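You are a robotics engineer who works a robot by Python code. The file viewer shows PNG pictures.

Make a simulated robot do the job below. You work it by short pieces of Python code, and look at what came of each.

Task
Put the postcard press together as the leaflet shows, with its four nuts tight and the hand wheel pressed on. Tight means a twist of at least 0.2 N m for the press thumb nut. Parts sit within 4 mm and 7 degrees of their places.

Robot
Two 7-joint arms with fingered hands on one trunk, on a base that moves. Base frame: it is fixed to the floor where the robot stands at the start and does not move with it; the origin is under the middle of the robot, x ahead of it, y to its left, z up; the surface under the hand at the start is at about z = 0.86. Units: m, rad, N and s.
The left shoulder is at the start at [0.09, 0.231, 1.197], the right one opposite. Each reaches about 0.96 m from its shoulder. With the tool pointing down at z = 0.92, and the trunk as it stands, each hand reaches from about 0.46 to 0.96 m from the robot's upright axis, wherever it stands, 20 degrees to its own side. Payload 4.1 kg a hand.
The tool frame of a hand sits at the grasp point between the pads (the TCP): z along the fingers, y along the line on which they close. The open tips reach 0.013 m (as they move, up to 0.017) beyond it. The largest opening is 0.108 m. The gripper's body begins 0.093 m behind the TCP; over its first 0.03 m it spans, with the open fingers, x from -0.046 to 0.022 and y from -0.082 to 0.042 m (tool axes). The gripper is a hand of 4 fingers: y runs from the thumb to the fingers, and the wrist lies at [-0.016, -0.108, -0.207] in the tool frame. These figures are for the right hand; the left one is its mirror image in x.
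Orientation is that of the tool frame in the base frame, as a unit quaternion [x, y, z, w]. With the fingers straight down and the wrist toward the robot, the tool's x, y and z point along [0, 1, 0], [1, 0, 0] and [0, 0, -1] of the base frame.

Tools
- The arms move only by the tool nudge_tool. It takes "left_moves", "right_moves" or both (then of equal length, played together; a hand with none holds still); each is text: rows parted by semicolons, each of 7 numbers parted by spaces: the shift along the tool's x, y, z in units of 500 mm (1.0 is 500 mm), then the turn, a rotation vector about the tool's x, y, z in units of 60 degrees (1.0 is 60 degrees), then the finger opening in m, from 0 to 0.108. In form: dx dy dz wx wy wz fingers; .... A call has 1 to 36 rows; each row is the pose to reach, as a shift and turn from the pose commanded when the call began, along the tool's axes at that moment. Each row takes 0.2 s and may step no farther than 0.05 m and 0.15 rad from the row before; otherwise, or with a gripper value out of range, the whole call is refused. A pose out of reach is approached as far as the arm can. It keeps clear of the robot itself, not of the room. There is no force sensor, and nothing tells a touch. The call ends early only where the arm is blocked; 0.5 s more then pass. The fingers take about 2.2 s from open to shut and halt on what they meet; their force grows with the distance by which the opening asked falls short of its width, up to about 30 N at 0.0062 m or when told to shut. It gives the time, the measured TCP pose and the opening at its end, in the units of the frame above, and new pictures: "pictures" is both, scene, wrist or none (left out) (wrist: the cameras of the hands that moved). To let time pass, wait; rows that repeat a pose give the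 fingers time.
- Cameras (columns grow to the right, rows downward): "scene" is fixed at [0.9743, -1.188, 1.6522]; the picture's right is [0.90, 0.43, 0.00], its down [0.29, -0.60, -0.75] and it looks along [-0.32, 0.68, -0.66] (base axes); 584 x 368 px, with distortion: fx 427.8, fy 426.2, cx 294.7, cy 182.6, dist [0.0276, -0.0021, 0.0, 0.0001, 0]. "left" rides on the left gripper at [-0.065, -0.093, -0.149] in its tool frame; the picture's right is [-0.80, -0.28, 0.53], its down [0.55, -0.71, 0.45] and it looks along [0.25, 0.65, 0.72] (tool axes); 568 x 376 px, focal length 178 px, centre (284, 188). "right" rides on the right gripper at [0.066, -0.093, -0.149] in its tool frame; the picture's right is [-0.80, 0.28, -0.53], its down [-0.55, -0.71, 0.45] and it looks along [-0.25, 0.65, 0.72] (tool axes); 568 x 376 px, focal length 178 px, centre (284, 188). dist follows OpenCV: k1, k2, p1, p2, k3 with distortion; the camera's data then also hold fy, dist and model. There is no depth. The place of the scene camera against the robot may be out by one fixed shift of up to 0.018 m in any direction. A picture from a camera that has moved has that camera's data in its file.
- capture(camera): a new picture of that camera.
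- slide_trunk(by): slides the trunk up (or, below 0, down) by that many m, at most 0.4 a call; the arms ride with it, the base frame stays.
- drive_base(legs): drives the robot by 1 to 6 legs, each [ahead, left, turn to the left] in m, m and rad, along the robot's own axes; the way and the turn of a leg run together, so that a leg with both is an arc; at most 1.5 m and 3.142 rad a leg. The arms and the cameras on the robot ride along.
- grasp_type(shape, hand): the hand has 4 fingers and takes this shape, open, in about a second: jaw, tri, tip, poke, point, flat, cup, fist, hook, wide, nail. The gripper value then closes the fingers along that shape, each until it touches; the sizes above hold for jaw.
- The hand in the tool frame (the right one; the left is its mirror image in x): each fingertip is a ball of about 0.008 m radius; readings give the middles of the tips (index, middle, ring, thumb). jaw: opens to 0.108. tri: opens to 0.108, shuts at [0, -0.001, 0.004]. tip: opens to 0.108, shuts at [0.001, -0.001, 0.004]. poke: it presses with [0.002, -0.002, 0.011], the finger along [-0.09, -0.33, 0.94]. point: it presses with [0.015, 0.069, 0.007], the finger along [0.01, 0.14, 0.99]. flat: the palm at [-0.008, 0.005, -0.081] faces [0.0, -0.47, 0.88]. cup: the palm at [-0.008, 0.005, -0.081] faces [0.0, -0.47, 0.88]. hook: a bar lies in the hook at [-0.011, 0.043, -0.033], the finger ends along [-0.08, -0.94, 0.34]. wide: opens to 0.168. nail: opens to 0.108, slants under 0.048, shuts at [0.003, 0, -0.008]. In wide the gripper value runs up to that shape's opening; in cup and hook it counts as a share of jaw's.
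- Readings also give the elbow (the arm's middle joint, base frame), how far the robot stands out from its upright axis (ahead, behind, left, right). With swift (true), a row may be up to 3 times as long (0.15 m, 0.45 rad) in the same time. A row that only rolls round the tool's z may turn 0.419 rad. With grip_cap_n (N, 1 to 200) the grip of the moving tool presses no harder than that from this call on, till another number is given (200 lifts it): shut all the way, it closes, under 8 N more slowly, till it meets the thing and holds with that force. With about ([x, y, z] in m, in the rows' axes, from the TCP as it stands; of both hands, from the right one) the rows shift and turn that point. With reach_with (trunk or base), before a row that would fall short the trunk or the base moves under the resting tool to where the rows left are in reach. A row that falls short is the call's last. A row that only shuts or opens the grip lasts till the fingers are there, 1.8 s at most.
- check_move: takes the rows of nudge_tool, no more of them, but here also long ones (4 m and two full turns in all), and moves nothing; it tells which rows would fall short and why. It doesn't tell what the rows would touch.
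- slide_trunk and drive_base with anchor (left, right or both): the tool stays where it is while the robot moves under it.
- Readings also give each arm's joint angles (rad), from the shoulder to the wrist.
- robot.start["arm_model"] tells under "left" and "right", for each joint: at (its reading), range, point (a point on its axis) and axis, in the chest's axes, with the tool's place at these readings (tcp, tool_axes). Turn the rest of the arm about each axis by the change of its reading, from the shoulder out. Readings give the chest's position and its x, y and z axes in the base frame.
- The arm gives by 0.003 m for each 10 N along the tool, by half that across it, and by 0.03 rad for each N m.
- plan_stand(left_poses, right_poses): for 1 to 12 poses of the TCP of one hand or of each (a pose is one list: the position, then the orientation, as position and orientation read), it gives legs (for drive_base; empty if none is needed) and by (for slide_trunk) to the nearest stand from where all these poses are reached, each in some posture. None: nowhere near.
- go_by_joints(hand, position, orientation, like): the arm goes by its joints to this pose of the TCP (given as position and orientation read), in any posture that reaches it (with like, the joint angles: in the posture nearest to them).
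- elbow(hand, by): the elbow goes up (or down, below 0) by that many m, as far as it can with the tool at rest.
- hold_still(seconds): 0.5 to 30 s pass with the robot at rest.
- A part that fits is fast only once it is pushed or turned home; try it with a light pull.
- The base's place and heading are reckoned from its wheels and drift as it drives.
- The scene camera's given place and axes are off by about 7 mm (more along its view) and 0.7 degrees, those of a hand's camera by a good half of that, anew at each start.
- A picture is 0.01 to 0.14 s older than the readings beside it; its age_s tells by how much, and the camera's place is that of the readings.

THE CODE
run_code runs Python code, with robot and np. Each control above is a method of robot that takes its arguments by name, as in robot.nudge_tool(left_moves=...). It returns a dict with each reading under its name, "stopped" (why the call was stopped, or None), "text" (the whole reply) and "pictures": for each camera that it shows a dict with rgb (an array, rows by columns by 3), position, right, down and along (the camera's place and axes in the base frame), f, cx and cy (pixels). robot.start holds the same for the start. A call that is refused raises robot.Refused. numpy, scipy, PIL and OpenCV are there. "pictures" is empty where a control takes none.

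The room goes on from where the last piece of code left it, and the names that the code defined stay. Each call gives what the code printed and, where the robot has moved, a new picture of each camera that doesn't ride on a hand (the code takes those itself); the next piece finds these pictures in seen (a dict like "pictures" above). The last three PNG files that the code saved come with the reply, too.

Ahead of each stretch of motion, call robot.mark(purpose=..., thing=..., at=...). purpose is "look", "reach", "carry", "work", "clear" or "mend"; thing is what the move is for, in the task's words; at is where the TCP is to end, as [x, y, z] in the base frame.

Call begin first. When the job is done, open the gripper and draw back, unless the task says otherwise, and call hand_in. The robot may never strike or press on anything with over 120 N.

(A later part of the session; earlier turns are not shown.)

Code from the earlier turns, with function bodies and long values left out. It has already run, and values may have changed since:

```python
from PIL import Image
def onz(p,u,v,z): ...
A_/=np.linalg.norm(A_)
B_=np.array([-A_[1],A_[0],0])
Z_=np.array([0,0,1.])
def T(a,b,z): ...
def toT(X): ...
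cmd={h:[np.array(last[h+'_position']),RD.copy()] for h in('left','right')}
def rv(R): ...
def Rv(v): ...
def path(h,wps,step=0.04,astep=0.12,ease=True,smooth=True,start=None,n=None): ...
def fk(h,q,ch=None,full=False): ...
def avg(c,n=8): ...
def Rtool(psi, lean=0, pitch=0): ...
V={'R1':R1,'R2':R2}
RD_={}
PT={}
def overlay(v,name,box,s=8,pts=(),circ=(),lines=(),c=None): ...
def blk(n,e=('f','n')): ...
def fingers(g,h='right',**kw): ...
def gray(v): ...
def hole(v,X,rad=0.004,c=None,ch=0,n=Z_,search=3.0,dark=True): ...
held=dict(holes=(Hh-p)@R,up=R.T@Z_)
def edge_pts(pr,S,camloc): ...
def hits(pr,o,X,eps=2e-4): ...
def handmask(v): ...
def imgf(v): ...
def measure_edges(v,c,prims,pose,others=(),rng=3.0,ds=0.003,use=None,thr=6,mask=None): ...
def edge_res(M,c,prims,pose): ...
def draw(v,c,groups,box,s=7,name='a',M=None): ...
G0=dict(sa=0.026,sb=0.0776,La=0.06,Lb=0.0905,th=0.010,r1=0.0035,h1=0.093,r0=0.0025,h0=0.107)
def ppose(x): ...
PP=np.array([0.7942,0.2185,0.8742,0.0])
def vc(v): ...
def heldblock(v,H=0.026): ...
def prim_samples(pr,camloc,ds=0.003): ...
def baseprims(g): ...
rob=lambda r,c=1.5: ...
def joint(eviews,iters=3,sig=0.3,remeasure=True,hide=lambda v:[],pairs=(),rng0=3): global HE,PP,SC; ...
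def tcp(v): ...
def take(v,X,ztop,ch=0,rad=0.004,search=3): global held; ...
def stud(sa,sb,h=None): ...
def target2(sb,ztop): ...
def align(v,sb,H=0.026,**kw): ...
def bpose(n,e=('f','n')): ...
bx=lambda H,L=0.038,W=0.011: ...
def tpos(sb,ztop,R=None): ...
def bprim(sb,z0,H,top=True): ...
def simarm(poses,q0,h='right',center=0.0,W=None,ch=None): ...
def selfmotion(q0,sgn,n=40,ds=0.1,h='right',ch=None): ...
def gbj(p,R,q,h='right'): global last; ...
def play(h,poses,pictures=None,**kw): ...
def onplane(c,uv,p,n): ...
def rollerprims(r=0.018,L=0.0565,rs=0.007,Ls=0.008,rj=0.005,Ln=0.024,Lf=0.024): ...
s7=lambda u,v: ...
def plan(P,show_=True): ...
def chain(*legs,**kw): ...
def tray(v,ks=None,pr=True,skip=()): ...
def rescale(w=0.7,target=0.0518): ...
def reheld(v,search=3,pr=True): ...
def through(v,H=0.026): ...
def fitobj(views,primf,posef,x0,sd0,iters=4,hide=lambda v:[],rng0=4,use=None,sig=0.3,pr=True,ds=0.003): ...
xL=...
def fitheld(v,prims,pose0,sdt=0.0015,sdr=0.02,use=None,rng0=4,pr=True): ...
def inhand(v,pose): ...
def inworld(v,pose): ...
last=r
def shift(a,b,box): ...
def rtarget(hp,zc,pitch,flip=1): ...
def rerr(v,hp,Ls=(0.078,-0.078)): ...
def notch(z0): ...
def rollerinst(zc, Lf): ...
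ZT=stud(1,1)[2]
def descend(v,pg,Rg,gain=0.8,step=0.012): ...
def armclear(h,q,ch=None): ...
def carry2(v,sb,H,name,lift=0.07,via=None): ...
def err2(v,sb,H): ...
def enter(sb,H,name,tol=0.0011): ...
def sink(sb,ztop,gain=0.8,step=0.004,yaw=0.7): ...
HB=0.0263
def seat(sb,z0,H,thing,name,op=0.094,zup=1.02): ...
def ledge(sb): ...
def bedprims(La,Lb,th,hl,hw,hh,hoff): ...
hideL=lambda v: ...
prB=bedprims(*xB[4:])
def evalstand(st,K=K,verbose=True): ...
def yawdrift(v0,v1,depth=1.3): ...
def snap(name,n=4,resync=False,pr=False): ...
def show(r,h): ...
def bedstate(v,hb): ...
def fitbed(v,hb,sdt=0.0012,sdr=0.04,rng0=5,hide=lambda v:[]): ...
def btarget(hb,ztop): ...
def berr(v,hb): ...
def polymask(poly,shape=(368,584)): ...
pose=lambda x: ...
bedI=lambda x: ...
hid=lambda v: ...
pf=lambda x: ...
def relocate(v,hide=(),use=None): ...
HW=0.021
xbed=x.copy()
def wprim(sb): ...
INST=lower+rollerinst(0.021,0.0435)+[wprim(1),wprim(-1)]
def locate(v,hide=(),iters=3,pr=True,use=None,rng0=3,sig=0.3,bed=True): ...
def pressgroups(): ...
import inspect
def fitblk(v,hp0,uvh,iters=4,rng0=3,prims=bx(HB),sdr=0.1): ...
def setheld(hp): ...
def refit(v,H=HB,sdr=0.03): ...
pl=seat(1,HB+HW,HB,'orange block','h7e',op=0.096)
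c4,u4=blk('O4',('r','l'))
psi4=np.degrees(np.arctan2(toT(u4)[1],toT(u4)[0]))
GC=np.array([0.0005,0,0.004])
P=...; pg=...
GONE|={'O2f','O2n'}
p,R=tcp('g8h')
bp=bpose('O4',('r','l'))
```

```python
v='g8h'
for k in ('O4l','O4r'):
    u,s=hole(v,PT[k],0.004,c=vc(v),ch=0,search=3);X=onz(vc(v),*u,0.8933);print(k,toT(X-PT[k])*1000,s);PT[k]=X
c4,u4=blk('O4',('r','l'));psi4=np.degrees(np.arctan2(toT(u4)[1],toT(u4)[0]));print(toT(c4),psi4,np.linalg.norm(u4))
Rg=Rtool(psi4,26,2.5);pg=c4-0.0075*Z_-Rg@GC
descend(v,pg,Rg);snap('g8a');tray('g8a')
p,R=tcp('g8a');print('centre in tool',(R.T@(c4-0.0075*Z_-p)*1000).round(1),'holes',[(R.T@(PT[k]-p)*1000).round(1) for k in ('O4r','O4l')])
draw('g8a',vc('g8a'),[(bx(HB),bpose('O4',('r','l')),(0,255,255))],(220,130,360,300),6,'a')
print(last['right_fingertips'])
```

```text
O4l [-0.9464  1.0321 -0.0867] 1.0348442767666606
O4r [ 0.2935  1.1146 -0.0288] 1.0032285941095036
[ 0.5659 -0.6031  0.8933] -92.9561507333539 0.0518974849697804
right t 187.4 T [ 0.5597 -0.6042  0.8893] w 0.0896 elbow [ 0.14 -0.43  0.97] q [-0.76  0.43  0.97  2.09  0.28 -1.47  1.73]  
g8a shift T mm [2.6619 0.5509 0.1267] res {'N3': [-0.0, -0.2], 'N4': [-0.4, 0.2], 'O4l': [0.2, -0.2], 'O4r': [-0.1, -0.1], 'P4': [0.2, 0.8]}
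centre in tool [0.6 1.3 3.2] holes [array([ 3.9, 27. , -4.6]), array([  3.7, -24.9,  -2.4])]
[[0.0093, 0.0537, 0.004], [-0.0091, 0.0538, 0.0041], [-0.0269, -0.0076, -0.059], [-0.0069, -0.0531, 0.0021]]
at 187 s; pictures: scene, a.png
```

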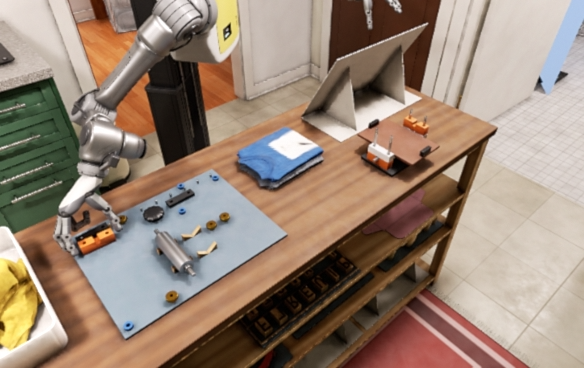

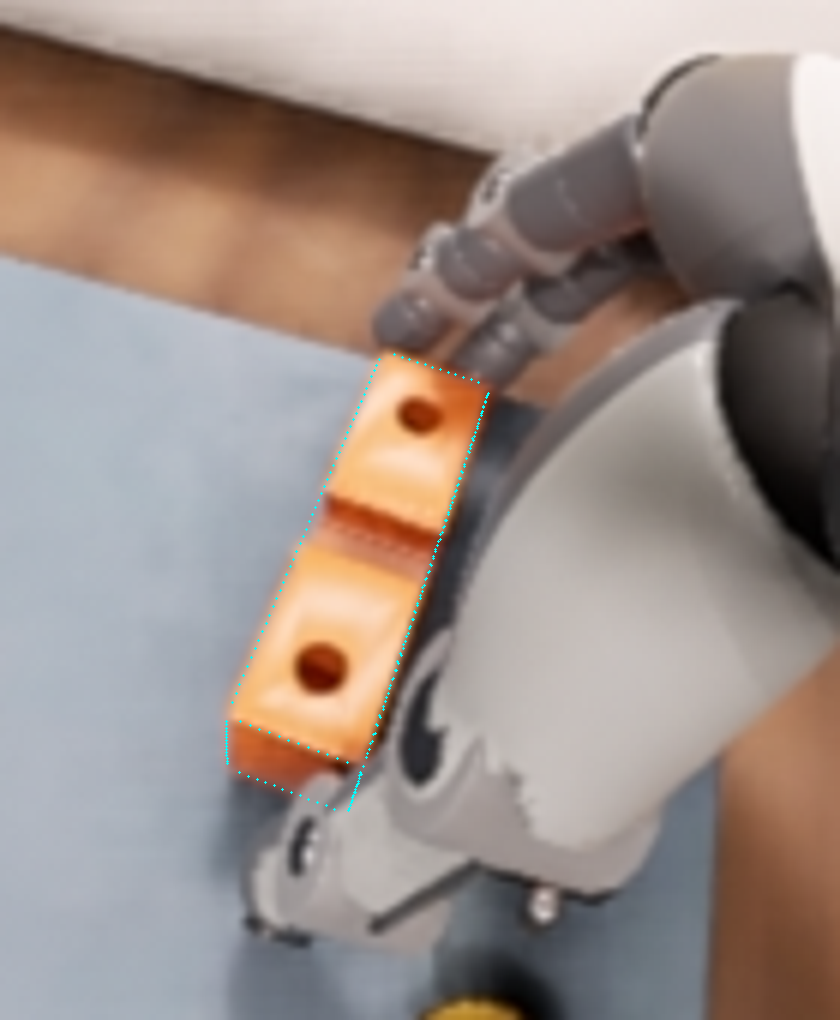

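```python
fingers(0.0,grip_cap_n=15);snap('g8b');tray('g8b',skip=('O4l','O4r'))
take('g8b',[PT['O4r'],PT['O4l']],0.8933);print(held)
pr,po=heldblock('g8b',HB)
draw('g8b',vc('g8b'),[(pr,po,(0,255,255))],(220,130,360,300),6,'a')
pt,Rt=target2(-1,ZT+HB+0.011);zc=pt[2]+0.02
cmd['right'][0]=0.5*(cmd['right'][0]+tcp('g8b')[0])
w=[(cmd['right'][0]+0.05*Z_,),(T(0.70,-0.48,0.99),Rtool(-62,26,2)),(T(0.78,-0.25,1.02),Rtool(-25,26,2)),(np.r_[pt[:2],zc]-0.04*B_,Rt),(pt+0.008*Z_,Rt),(pt,Rt)]
P=path('right',w);Q=plan(P+path('right',[(pt-0.07*Z_,Rt)],start=(pt,Rt)))
```

```text
right t 188.9 T [ 0.5596 -0.6043  0.8894] w 0.0711 elbow [ 0.14 -0.43  0.97] q [-0.76  0.43  0.97  2.09  0.28 -1.47  1.73]  
[[0.0086, 0.0441, 0.0043], [-0.0087, 0.0437, 0.004], [-0.0267, -0.0065, -0.0657], [-0.0054, -0.0428, 0.0033]]
g8b shift T mm [ 2.6716  0.7063 -0.0599] res {'N3': [0.0, -0.3], 'N4': [-0.4, 0.1], 'P4': [0.2, 0.7]}
holes on the mat [[ 0.5648 -0.629   0.8933]
 [ 0.5674 -0.5771  0.8933]] spacing 51.98718842360909
{'holes': array([[ 0.0043,  0.0271, -0.0046],
       [ 0.0039, -0.0249, -0.0024]]), 'up': array([ 0.4361, -0.0397, -0.899 ]), 'ch': 0, 'rad': 0.004}
rows 28 err 0.0 end q [ 0.45  0.96 -0.44  2.    0.56 -1.33  1.57] min margin [0.38 0.86 1.54 0.27 2.04 0.44 1.27] j6 -1.57 -1.33 j2max 1.21 elbow end [ 0.57 -0.27  1.02] min elbow z 0.972 leaf 0.082
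at 189 s; pictures: scene, a.png
```

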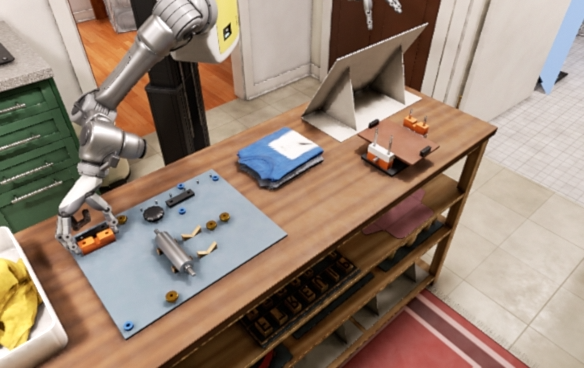

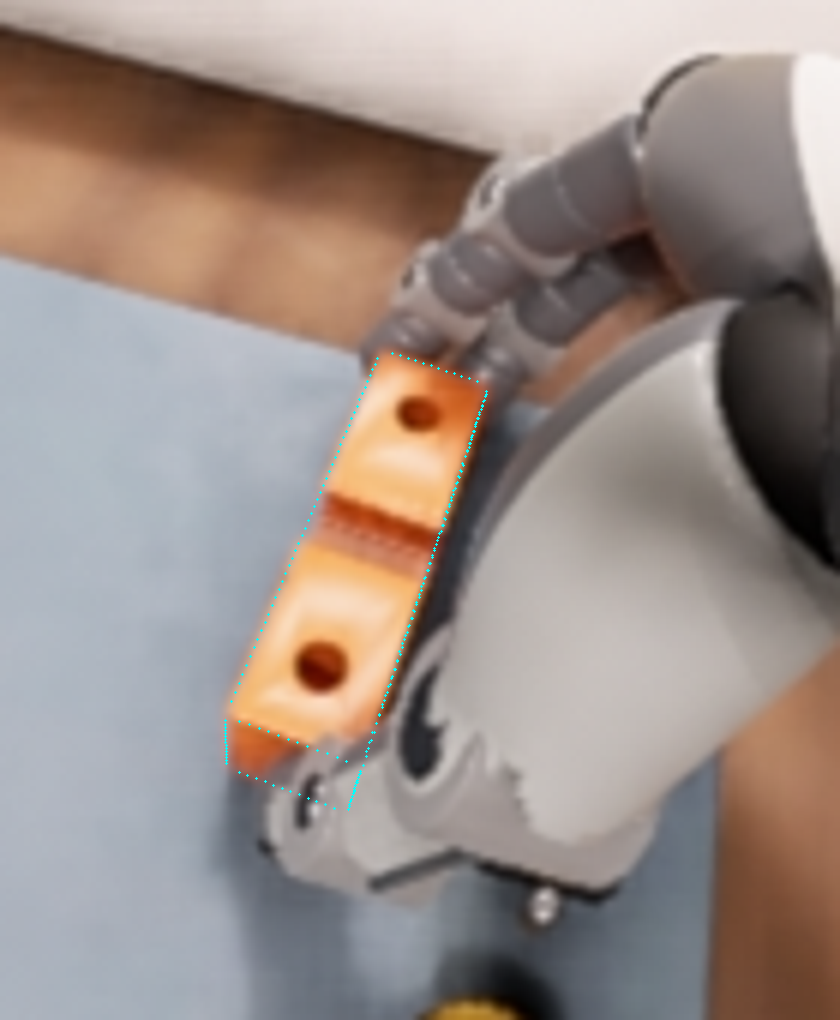

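```python
GONE|={'O4l','O4r'}
robot.mark(purpose='carry',thing='orange block',at=(pt-0.073*Z_).tolist())
play('right',P);snap('h8a');print(last['right_fingertips'])
align('h8a',-1,HB)
pr,po=heldblock('h8a',HB)
draw('h8a',vc('h8a'),[(baseprims(G0)+INST,ppose(PP),(0,255,0)),(pr,po,(0,255,255))],(185,140,365,310),5,'a')
```

```text
right t 194.2 T [0.7931 0.135  1.0132] w 0.0711 elbow [ 0.59 -0.26  1.06] q [ 0.53  1.02 -0.37  2.08  0.68 -1.48  1.58]  
[[0.0098, 0.044, 0.0044], [-0.0087, 0.0437, 0.004], [-0.0269, -0.0052, -0.0697], [-0.0054, -0.0428, 0.0033]]
h8a shift [ 0.14 -2.94  0.12] sd [0.28 0.34 0.56] n 86 142 med 0.34 0.3
 slip mm [ 0.37 -0.13  0.27] rad [ 0.004 -0.    -0.008] res [ 0.03  0.   -0.01 -0.  ]
 top-stud [ 0.52 -1.72 35.65] bottom-stud [ 0.5  -1.77  9.35]
 top-stud [ 0.79 -1.86 35.7 ] bottom-stud [ 0.76 -1.92  9.4 ]
at 194 s; pictures: scene, a.png
```

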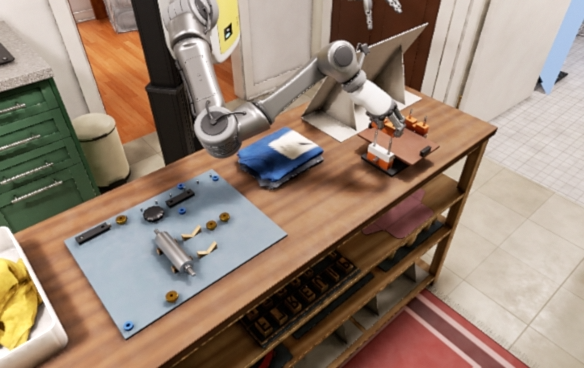

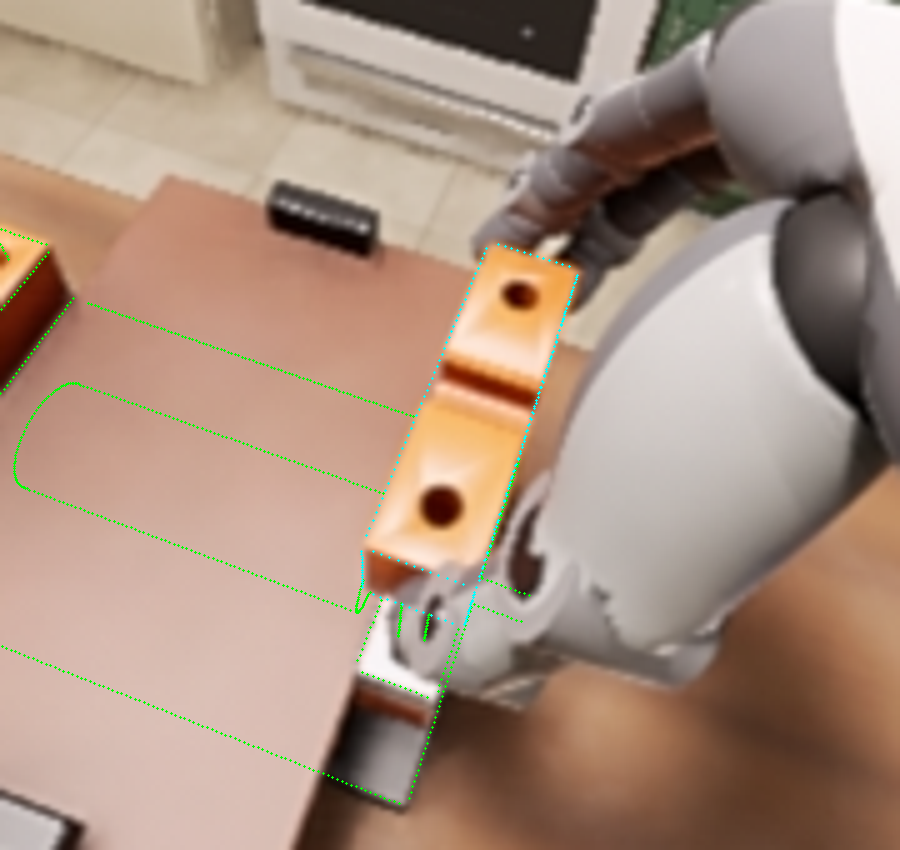

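```python
ok=enter(-1,HB,'h8');print(ok,last['right_fingertips'])
```

```text
right t 196.3 T [0.7909 0.1359 1.0063] w 0.0711 elbow [ 0.58 -0.27  1.05] q [ 0.52  1.02 -0.38  2.08  0.66 -1.46  1.59]  
h8b shift [ 0.84 -2.21 -0.58] sd [0.27 0.32 0.44] n 112 111 med 0.23 0.28
 slip mm [ 0.37 -0.14  0.27] rad [ 0.004 -0.    -0.009] res [ 0.03  0.   -0.01 -0.  ]
 top-stud [-0.48 -0.39 27.62] bottom-stud [-0.44 -0.48  1.32]
 top-stud [-0.22 -0.54 27.54] bottom-stud [-0.18 -0.63  1.24]
right t 198.2 T [0.7909 0.1384 0.974 ] w 0.0711 elbow [ 0.57 -0.27  1.04] q [ 0.48  0.99 -0.41  2.06  0.6  -1.41  1.58]  
h8c shift [-0.43 -1.97 -0.63] sd [0.25 0.29 0.37] n 121 97 med 0.29 0.42
top over plate mm 105.4
True [[0.0098, 0.044, 0.0044], [-0.0087, 0.0437, 0.004], [-0.0269, -0.0052, -0.0697], [-0.0054, -0.0428, 0.0033]]
at 198 s; pictures: scene, a.png
```

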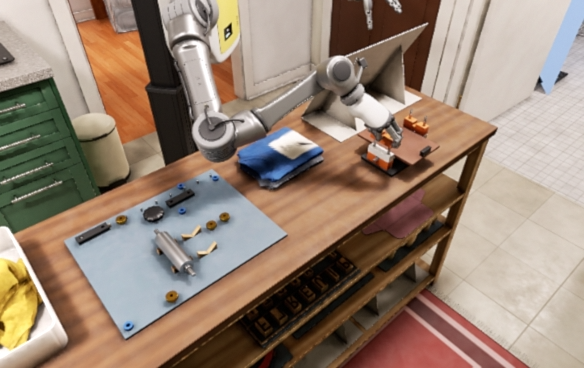

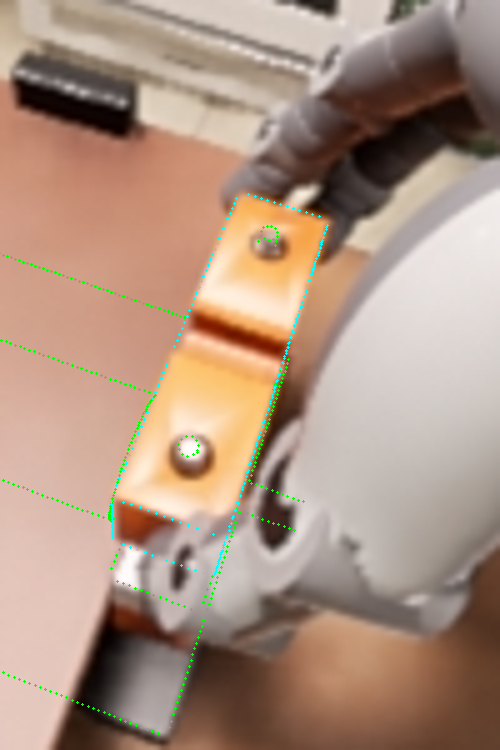

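```python
pl=seat(-1,HB+HW,HB,'orange block','h8d',op=0.096)
locate('h8d');draw('h8d',vc('h8d'),[(baseprims(G0)+INST,ppose(PP),(0,255,0))],(125,120,365,310),4,'a')
print(xL, np.round(toT(xL[:3]),4) if True else '')
print([k for k in V.keys()])
```

```text
right t 199.5 T [0.7918 0.1377 0.9459] w 0.071 elbow [ 0.57 -0.27  1.02] q [ 0.44  0.96 -0.43  2.02  0.55 -1.36  1.58]  
right t 200.8 T [0.7922 0.1388 0.944 ] w 0.0975 elbow [ 0.57 -0.27  1.02] q [ 0.44  0.96 -0.43  2.02  0.55 -1.36  1.58]  
[[0.0101, 0.0555, 0.0042], [-0.0096, 0.0563, 0.0048], [-0.0264, -0.0074, -0.0615], [-0.0073, -0.056, 0.0028]]
h8d shift [ 0.87 -1.58 -0.43] sd [0.19 0.2  0.36] n 127 110 med 0.44 0.36
[ 0.7185 -0.4844  0.8872  0.0141  0.0178  0.058   0.0065  0.008   0.004   0.0215  0.0215] [ 0.8526 -0.1548  0.8872]
['R1', 'R2', 'R3', 'R4', 'S', 'g1a', 'g1b', 'g1c', 'R5', 'h1', 'h1b', 'h1c', 'S2', 'h1d', 'h1e', 'h1f', 'u1', 'g2h', 'g2i', 'S3', 'g2j', 'g2b', 'h2a', 'h2b', 'h2c', 'u2', 'g3h', 'g3b', 'g3c', 'g3d', 'g3e', 'S4', 'g3f', 'g3g', 'h3a', 'h3b', 'h3c', 'h3d', 'u3', 'g4h', 'g4b', 'h4a', 'h4b', 'h4c', 's4', 'g5h', 'g5b', 'h5a', 'h5b', 'h5c', 's5', 'u5', 'u6', 'g6h', 'g6b', 'g6c', 'S5', 'h6a', 'h6b', 'h6c', 'h6d', 'S6', 'u7', 'S7', 'g7h', 'g7b', 'h7a', 'S7b', 'h7b', 'h7c', 'h7d', 'h7e', 'g8h', 'g8a', 'g8b', 'h8a', 'h8b', 'h8c', 'h8d']
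at 201 s; pictures: scene, a.png
```

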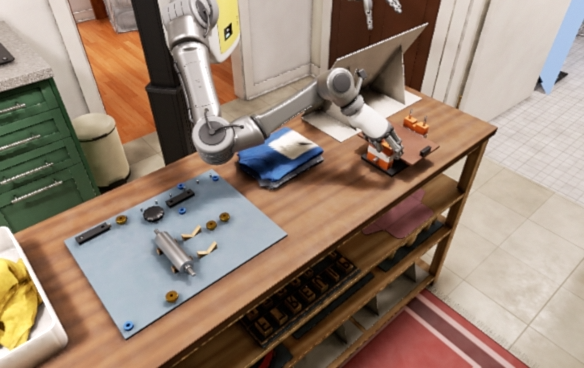

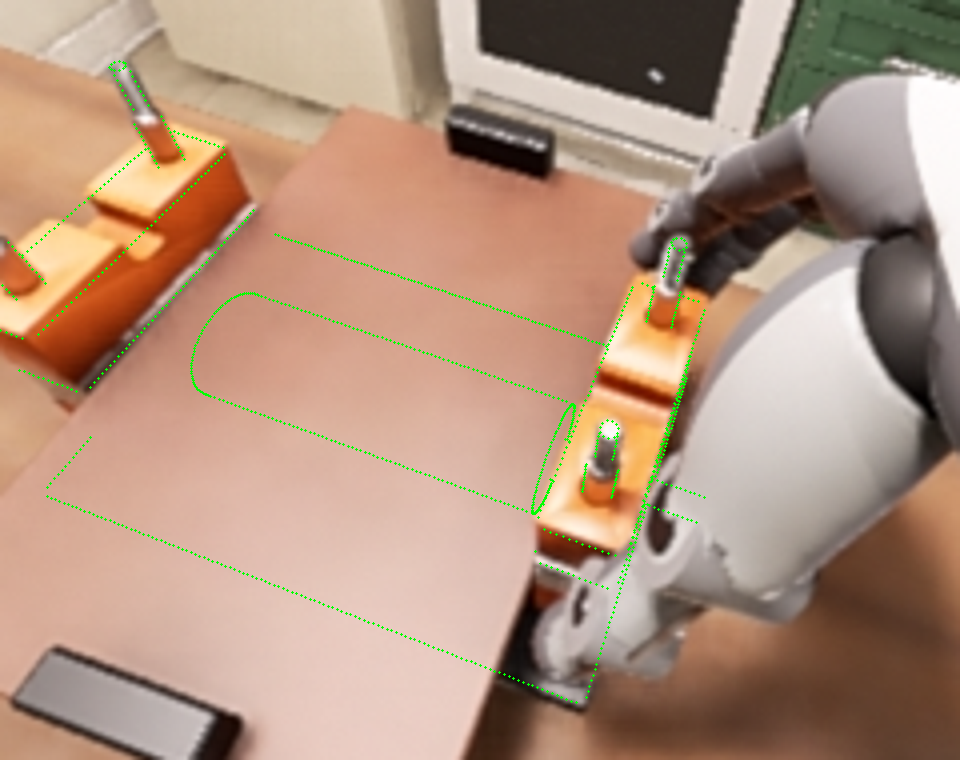

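```python
V['S8']=avg('scene',8)
pp,Rp=ppose(PP)
for sb,views in ((1,['h7e','h8a','h8b','h8c','h8d']),(-1,['h8d'])):
    pf=lambda x:(pp+Rp@(np.array([0,sb*0.078,2*HB+HW])+x[:3]),Rp@Rv(x[3:]))
    x=fitobj(views,lambda x:bx(HB),pf,np.zeros(6),np.r_[np.ones(3)*0.002,np.ones(3)*0.03],hide=lambda v:[(prB,pose(xbed))],rng0=3,ds=0.002)
    print(sb,(x[:3]*1000).round(2),x[3:].round(3))
Image.fromarray(overlay('h8d',None,(105,120,205,240),8,c=vc('h8d'))).save('a.png')
draw('S8',vc('S8'),[(baseprims(G0)+INST,ppose(PP),(0,255,0))],(385,95,445,155),14,'b')
Image.fromarray(overlay('h7e',None,(235,185,325,285),9,c=vc('h7e'))).save('c.png')
```

```text
sd [0.11 0.12 0.2  6.83 5.24 3.73] {'h7e': (100, 0.18), 'h8a': (124, 0.24), 'h8b': (123, 0.48), 'h8c': (121, 0.61), 'h8d': (116, 0.4)}
1 [-0.12  0.16  2.32] [-0.006  0.001 -0.012]
sd [ 0.48  0.21  1.53 12.51 14.04  5.65] {'h8d': (90, 0.18)}
-1 [0.58 0.05 1.97] [-0.014 -0.016  0.003]
at 201 s; pictures: a.png, b.png, c.png
```

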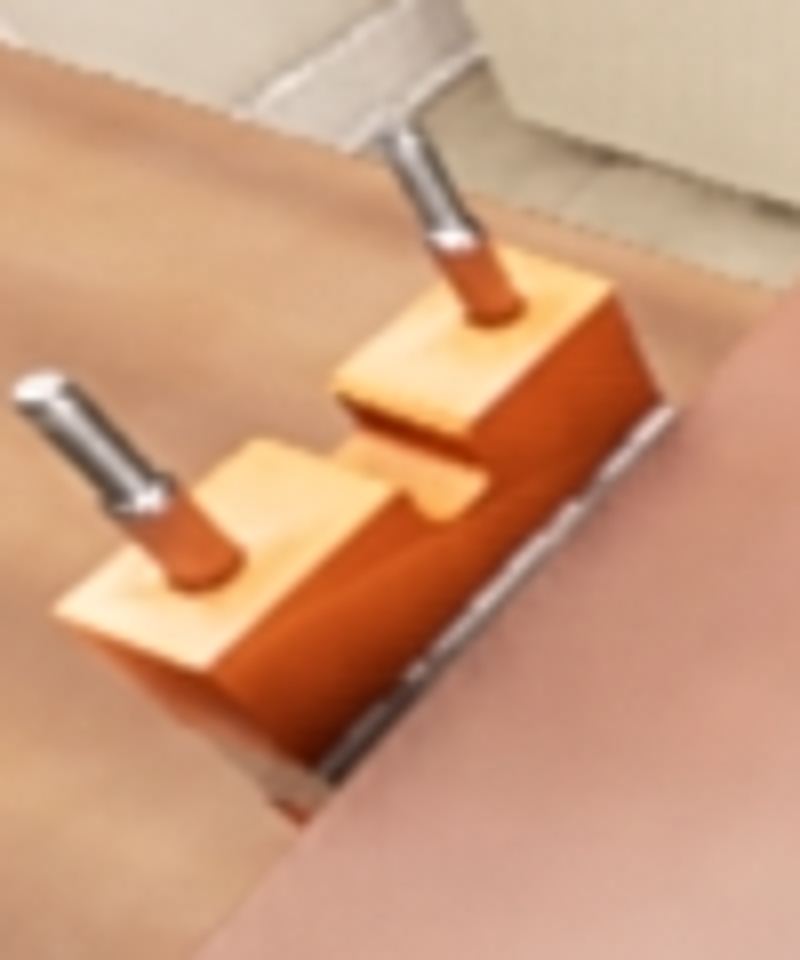

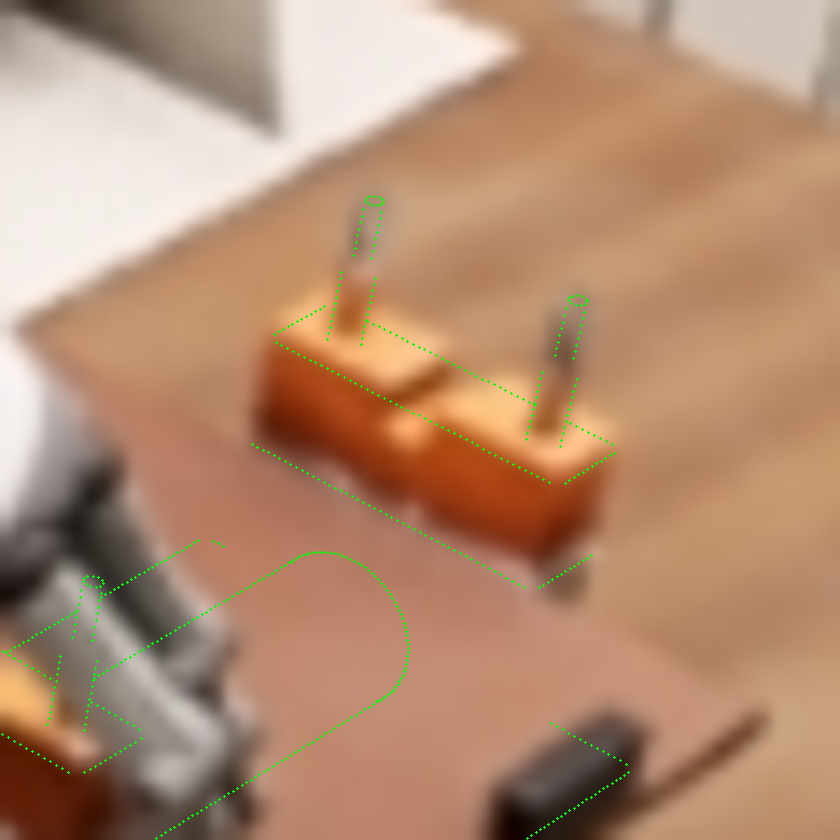

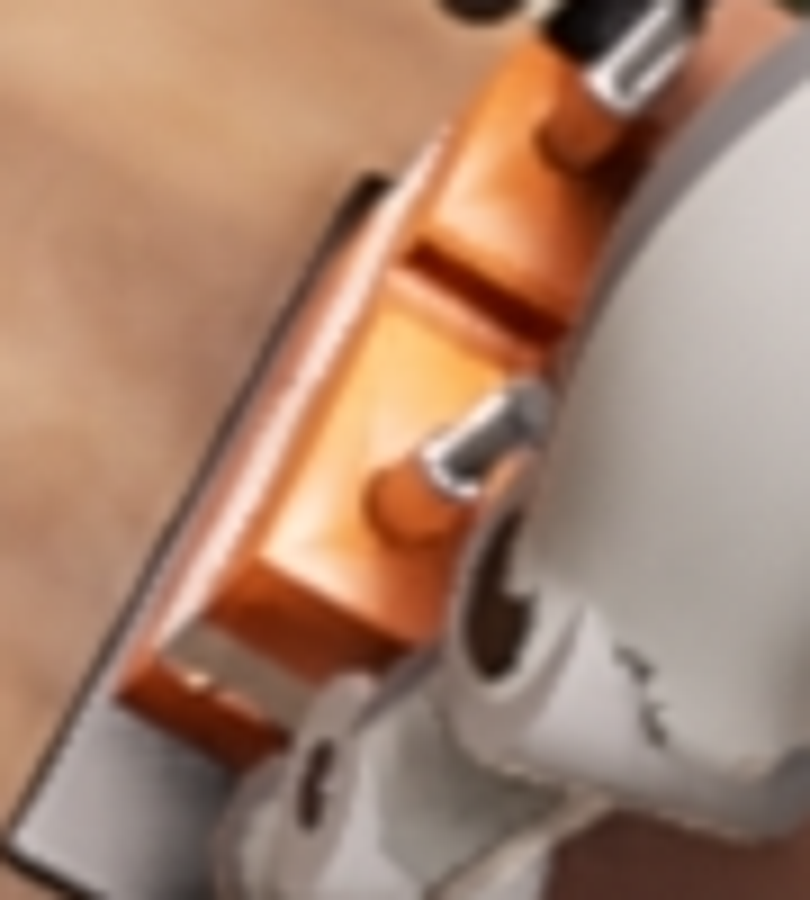

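```python
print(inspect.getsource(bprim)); print(INST)
for v in ['g3h','g3b','g3e','g3f','g3g','h3a','h3c','h3d']:
    p,R=tcp(v);y=toT(R[:,1]);l=RD_[v][0]
    print(v,toT(p),'psi',np.degrees(np.arctan2(y[1],y[0])).round(1),'z',toT(R[:,2]).round(2),l['right_shape'],l['right_width'],l['right_fingertips'])
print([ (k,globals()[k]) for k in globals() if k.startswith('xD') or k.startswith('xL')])
Image.fromarray(np.hstack([overlay(v,None,(170,120,390,340),3,c=vc(v)) for v in ('g3g','h3a')])).save('a.png')
```

```text
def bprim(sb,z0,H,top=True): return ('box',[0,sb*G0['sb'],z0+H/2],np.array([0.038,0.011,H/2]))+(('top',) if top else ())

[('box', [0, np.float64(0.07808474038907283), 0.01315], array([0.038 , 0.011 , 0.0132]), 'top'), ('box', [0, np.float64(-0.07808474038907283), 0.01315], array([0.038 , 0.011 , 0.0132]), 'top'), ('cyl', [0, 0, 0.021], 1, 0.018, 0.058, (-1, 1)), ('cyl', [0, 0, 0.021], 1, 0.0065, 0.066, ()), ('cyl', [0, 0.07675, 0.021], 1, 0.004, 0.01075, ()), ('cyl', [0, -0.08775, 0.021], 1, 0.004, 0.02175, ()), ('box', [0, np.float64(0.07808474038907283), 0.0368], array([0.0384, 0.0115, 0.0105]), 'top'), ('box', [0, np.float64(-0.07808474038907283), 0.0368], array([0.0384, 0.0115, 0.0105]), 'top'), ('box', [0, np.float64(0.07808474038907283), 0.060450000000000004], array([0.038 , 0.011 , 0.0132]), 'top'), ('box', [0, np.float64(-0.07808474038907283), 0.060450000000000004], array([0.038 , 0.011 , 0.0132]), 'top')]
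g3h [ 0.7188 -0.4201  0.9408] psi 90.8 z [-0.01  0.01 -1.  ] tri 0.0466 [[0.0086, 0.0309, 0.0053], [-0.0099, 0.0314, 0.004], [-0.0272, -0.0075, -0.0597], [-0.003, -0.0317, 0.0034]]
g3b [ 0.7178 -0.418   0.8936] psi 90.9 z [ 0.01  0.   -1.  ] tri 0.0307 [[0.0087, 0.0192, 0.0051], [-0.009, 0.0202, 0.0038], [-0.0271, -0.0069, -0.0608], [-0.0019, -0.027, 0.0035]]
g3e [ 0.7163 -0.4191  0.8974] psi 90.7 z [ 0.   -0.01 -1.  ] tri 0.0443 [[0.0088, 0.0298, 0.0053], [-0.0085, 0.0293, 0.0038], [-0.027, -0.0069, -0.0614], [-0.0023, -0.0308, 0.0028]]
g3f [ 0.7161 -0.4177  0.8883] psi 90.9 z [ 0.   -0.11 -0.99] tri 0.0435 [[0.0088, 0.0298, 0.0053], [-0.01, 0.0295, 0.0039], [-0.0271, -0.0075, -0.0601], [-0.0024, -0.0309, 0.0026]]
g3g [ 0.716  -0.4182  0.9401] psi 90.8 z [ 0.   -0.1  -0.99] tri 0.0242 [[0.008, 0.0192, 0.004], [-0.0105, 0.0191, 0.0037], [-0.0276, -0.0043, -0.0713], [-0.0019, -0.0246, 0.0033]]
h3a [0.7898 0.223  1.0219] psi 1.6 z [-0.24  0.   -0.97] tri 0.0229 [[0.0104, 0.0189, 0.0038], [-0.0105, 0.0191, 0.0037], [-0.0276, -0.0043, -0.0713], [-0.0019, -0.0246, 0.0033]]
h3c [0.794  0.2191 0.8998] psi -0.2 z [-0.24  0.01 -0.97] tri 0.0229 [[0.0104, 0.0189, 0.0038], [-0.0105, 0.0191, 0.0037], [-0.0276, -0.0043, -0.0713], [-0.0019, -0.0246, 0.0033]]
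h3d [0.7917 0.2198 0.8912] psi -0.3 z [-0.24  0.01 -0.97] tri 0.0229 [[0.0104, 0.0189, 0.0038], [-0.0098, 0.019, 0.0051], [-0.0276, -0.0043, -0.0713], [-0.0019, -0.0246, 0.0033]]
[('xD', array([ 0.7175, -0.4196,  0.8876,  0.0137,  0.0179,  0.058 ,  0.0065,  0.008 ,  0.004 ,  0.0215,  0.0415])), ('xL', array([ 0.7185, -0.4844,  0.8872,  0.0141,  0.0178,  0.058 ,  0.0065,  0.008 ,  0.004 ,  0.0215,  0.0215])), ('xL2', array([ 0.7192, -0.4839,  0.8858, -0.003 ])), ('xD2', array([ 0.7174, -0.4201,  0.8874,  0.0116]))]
at 201 s; pictures: a.png
```

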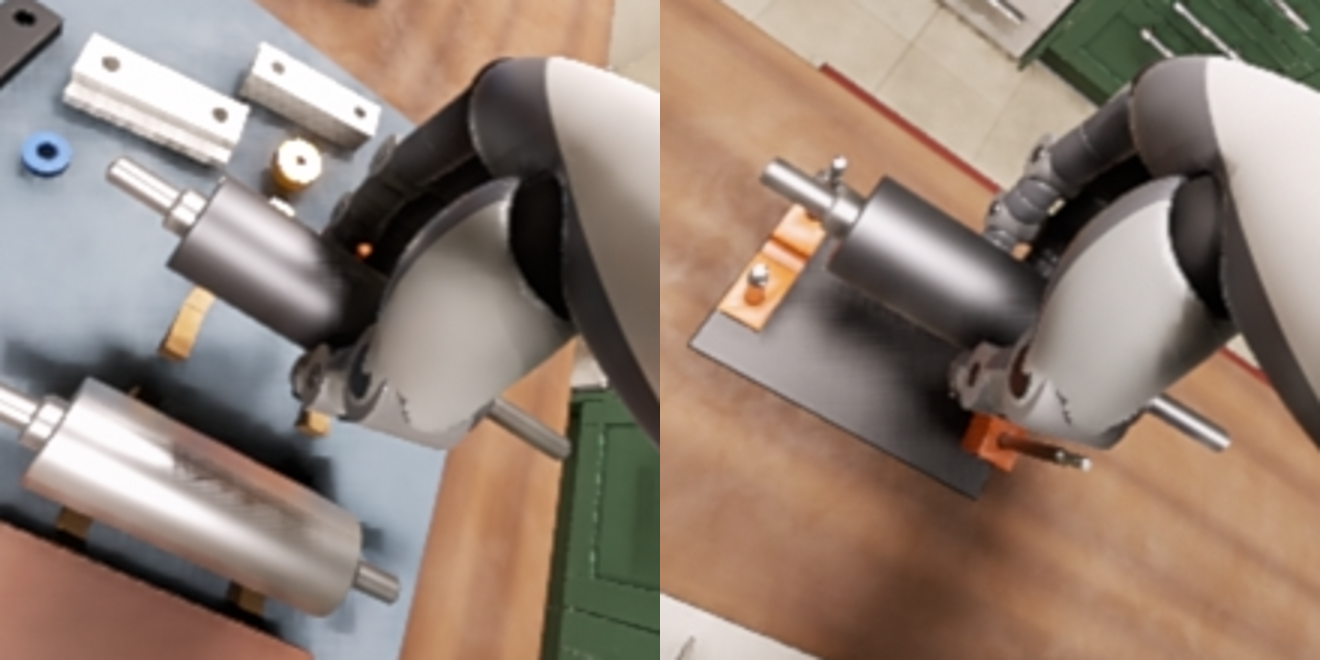

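```python
ZU=0.0757
INST[-2]=bprim(1,ZU-0.028,0.028);INST[-1]=bprim(-1,ZU-0.028,0.028)
src=inspect.getsource(locate).replace("abs(q[2][2]-HB/2)<1e-4","q[2][2]>0.013");exec(src)
cL=T(0.7188,-0.4842,0.887)
for psi,via in ((90,[(T(0.76,0.0,1.03),Rtool(15,15,3)),(T(0.72,-0.3,1.0),Rtool(65,5,6),0.046)]),(-90,[(T(0.79,0.0,1.03),Rtool(-10,20,3)),(T(0.79,-0.3,1.0),Rtool(-55,10,6),0.046)])):
    Rg=Rtool(psi,0,6);pg=cL-Rg@[-0.001,-0.002,0.001]
    w=[(pl,)]+via+[(pg+0.075*Z_,Rg,0.046),(pg+0.045*Z_,Rg,0.046)]
    P=path('right',w);Q=plan(P+path('right',[(pg,Rg)],start=P[-1][:2]))
```

```text
rows 23 err 0.0 end q [-0.47  1.19  0.73  1.26  1.74 -1.7  -1.51] min margin [0.58 1.16 1.68 0.3  1.04 0.24 1.43] j6 -1.77 -1.17 j2max 1.4 elbow end [ 0.4  -0.48  1.1 ] min elbow z 1.03 leaf 0.082
rows 23 err 0.0 end q [-0.52  1.09  0.5   1.78  0.7  -1.86  1.98] min margin [0.62 1.26 1.92 0.29 2.05 0.02 1.02] j6 -1.98 -1.38 j2max 1.3 elbow end [ 0.37 -0.48  1.07] min elbow z 1.031 leaf 0.082
at 201 s; pictures: none, as the robot has not moved
```

```python
Rg=Rtool(90,0,6);pg=cL-Rg@[-0.001,-0.002,0.001]
w=[(pl,),(T(0.76,0.0,1.03),Rtool(15,15,3)),(T(0.72,-0.3,1.0),Rtool(65,5,6),0.046),(pg+0.075*Z_,Rg,0.046),(pg+0.045*Z_,Rg,0.046)]
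robot.mark(purpose='reach',thing='light roller',at=pg.tolist())
play('right',path('right',w));snap('g9h');tray('g9h')
prL=rollerprims(*xL[4:]);poseL=lambda x:(T(*x[:3]),np.array([A_,B_,Z_]).T@Rv([0,0,x[3]]))
xL3=fitobj(['g9h','g8h','g8b'],lambda x:prL,poseL,np.array([0.7188,-0.4842,0.887,0.0]),np.array([0.002,0.002,0.001,0.02]));print(xL3)
draw('g9h',vc('g9h'),[(prL,poseL(xL3),(0,255,255))],(150,100,410,340),4,'a')
Image.fromarray(V['g9h']['rgb']).resize((1136,752),Image.LANCZOS).save('b.png')
```

```text
right t 205.5 T [ 0.7149 -0.4815  0.9328] w 0.0454 elbow [ 0.39 -0.49  1.13] q [-0.57  1.24  0.83  1.33  1.82 -1.72 -1.43]  
g9h shift T mm [ 1.3742 -1.5415 -0.4443] res {'N1': [-0.5, -0.4], 'N3': [0.1, 0.6], 'N4': [0.8, -0.2], 'P1': [-0.2, -0.4], 'P2': [-0.3, -0.1], 'P3': [0.1, 0.1], 'T1l': [0.2, 0.0], 'T1r': [-0.1, 0.2]}
sd [0.14 0.08 0.26 1.56] {'g9h': (120, 0.22), 'g8h': (144, 0.36), 'g8b': (118, 0.33)}
[ 0.7173 -0.4846  0.8879  0.0124]
at 205 s; pictures: scene, a.png, b.png
```

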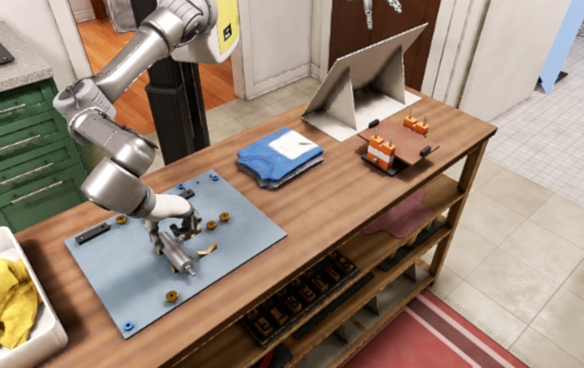

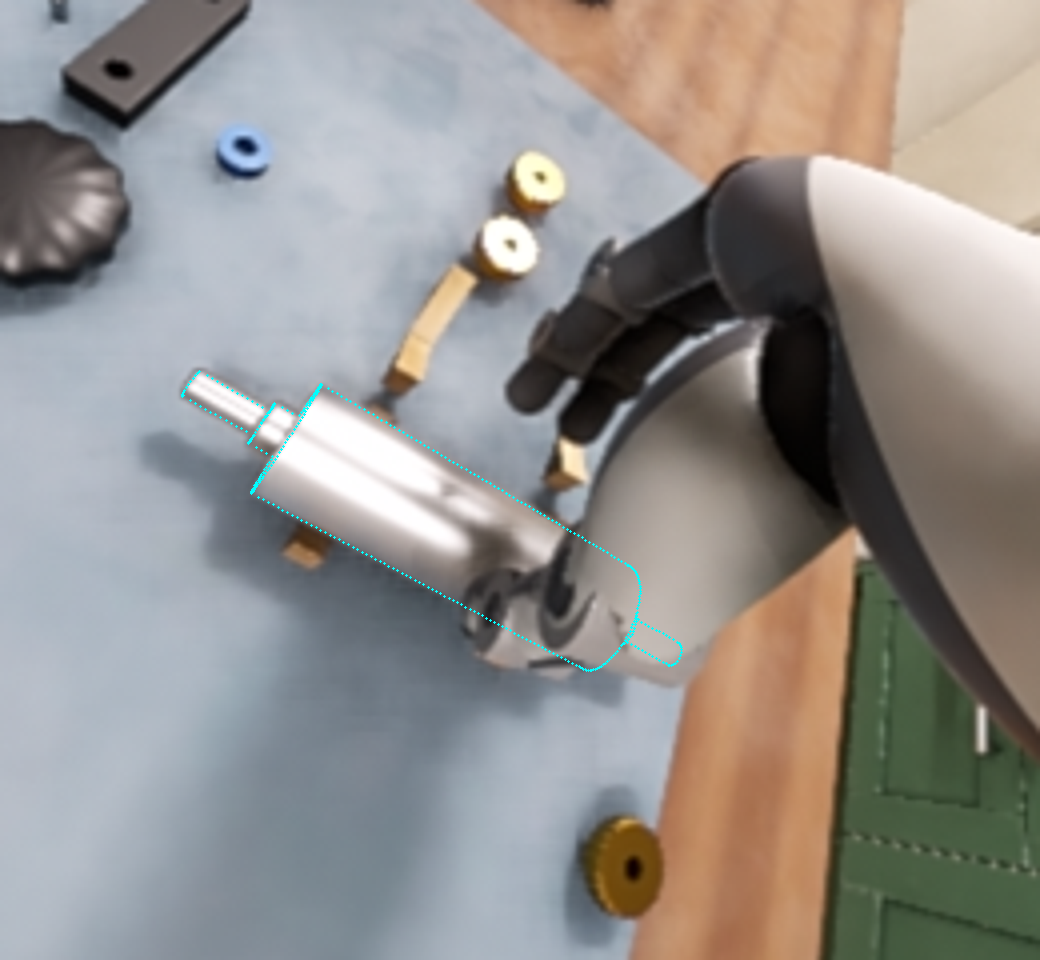

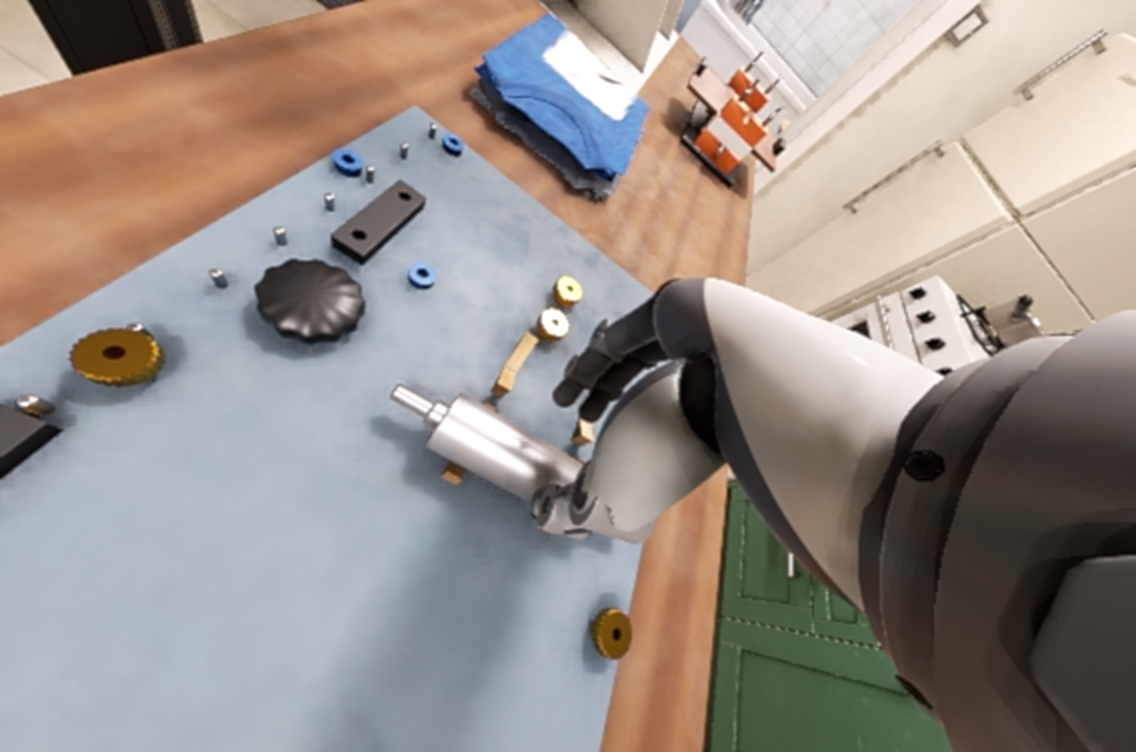

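```python
cL=T(0.7175,-0.4846,0.8875);Rg=Rtool(90.6,0,6);pg=cL-Rg@[-0.001,-0.0015,0.001]
descend('g9h',pg,Rg,step=0.014);snap('g9a');tray('g9a')
p,R=tcp('g9a');print('roller in tool',(R.T@(cL-p)*1000).round(1),toT(p))
hpL=fitheld('g9a',prL,inhand('g9a',poseL(xL3)));print(hpL[0]*1000)
draw('g9a',vc('g9a'),[(prL,inworld('g9a',hpL),(0,255,255))],(150,100,410,340),4,'a')
```

```text
right t 207.0 T [ 0.7136 -0.4853  0.8923] w 0.0454 elbow [ 0.4  -0.49  1.11] q [-0.52  1.2   0.76  1.3   1.77 -1.69 -1.49]  
g9a shift T mm [ 2.8945 -1.4619  0.2255] res {'N1': [-0.3, -0.3], 'N2': [-0.5, -0.2], 'N4': [0.5, 0.1], 'P1': [0.1, -0.1], 'P2': [-0.2, 0.0], 'P3': [0.1, 0.1], 'T1l': [0.4, 0.2], 'T1r': [-0.0, 0.1]}
roller in tool [-0.5 -1.6  2.3] [ 0.717  -0.4828  0.8896]
sd [ 0.11  0.45  0.81 20.    6.36  4.41] {'g9a': (172, 0.25)}
 in-hand change mm [-0.59  0.47  1.52] rad [-0.    -0.007  0.009]
[-0.8934 -1.1119  3.4005]
at 207 s; pictures: scene, a.png
```

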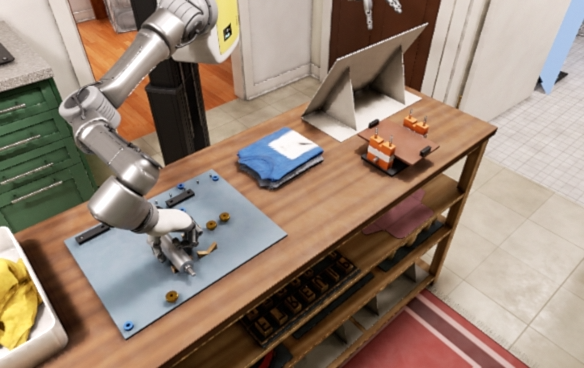

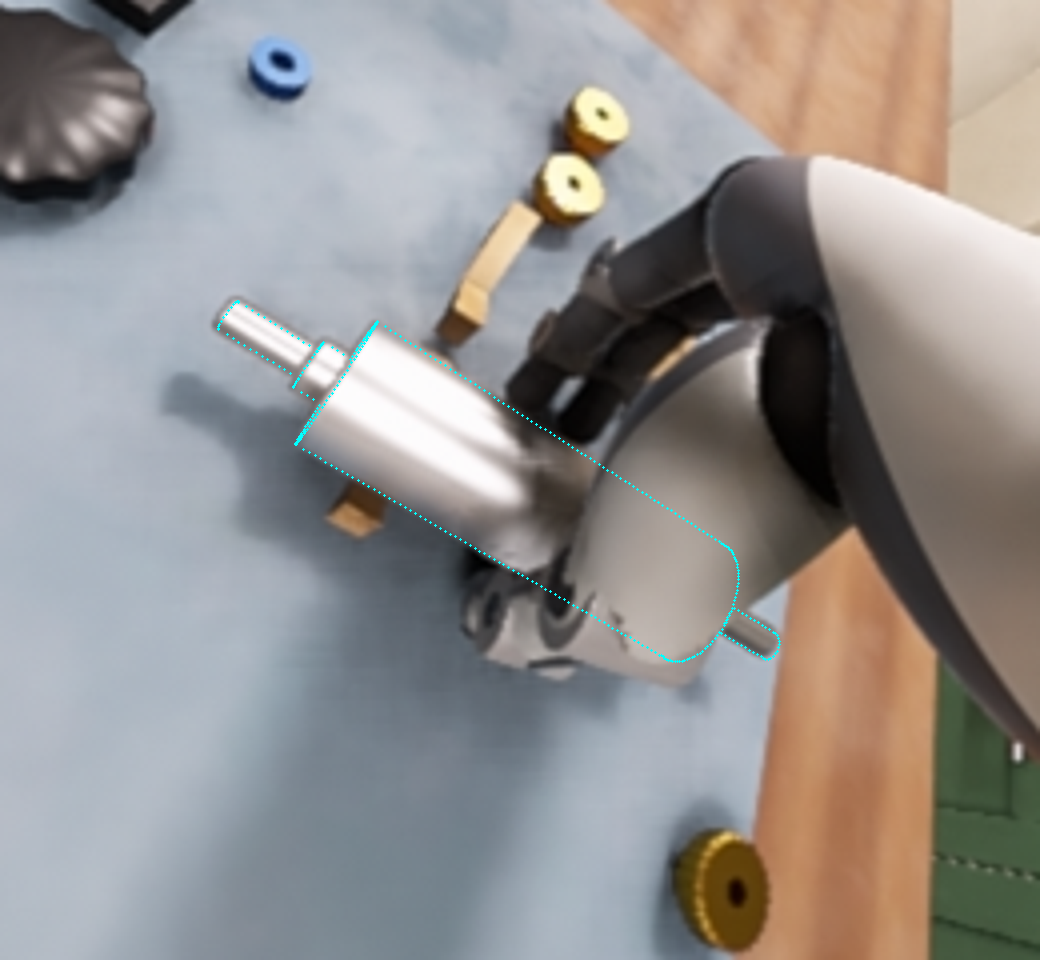

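```python
p1=cmd['right'][0]-0.002*Z_
play('right',[(p1,Rg,0.046),(p1,Rg,0.0)],grip_cap_n=30);print(last['right_fingertips'])
snap('g9b');hpL=fitheld('g9b',prL,hpL);print(hpL[0]*1000)
draw('g9b',vc('g9b'),[(prL,inworld('g9b',hpL),(0,255,255))],(150,100,410,340),4,'a')
ZL=ZU-0.0053
pt,Rt=rtarget(hpL,ZL+0.012,10,flip=1);print(toT(pt),toT(Rt[:,1]),toT(Rt[:,2]))
print(hpL[1])
```

```text
right t 208.7 T [ 0.7125 -0.486   0.888 ] w 0.0256 elbow [ 0.4  -0.49  1.11] q [-0.52  1.19  0.75  1.29  1.77 -1.69 -1.5 ]  
[[0.0098, 0.0218, 0.0041], [-0.0105, 0.0208, 0.0036], [-0.0268, -0.0075, -0.0651], [-0.0007, -0.0237, 0.0034]]
sd [ 0.12  0.37  0.63 20.    5.97  4.16] {'g9b': (165, 0.29)}
 in-hand change mm [-0.12  1.9  -0.59] rad [-0.    -0.007  0.005]
[-1.0155  0.7848  2.8113]
[0.7915 0.2204 0.957 ] [ 0.9847  0.0132 -0.1736] [-0.1738  0.0219 -0.9845]
[[-0.9997 -0.004   0.0237]
 [-0.0064  0.9947 -0.1023]
 [-0.0231 -0.1025 -0.9945]]
at 209 s; pictures: scene, a.png
```

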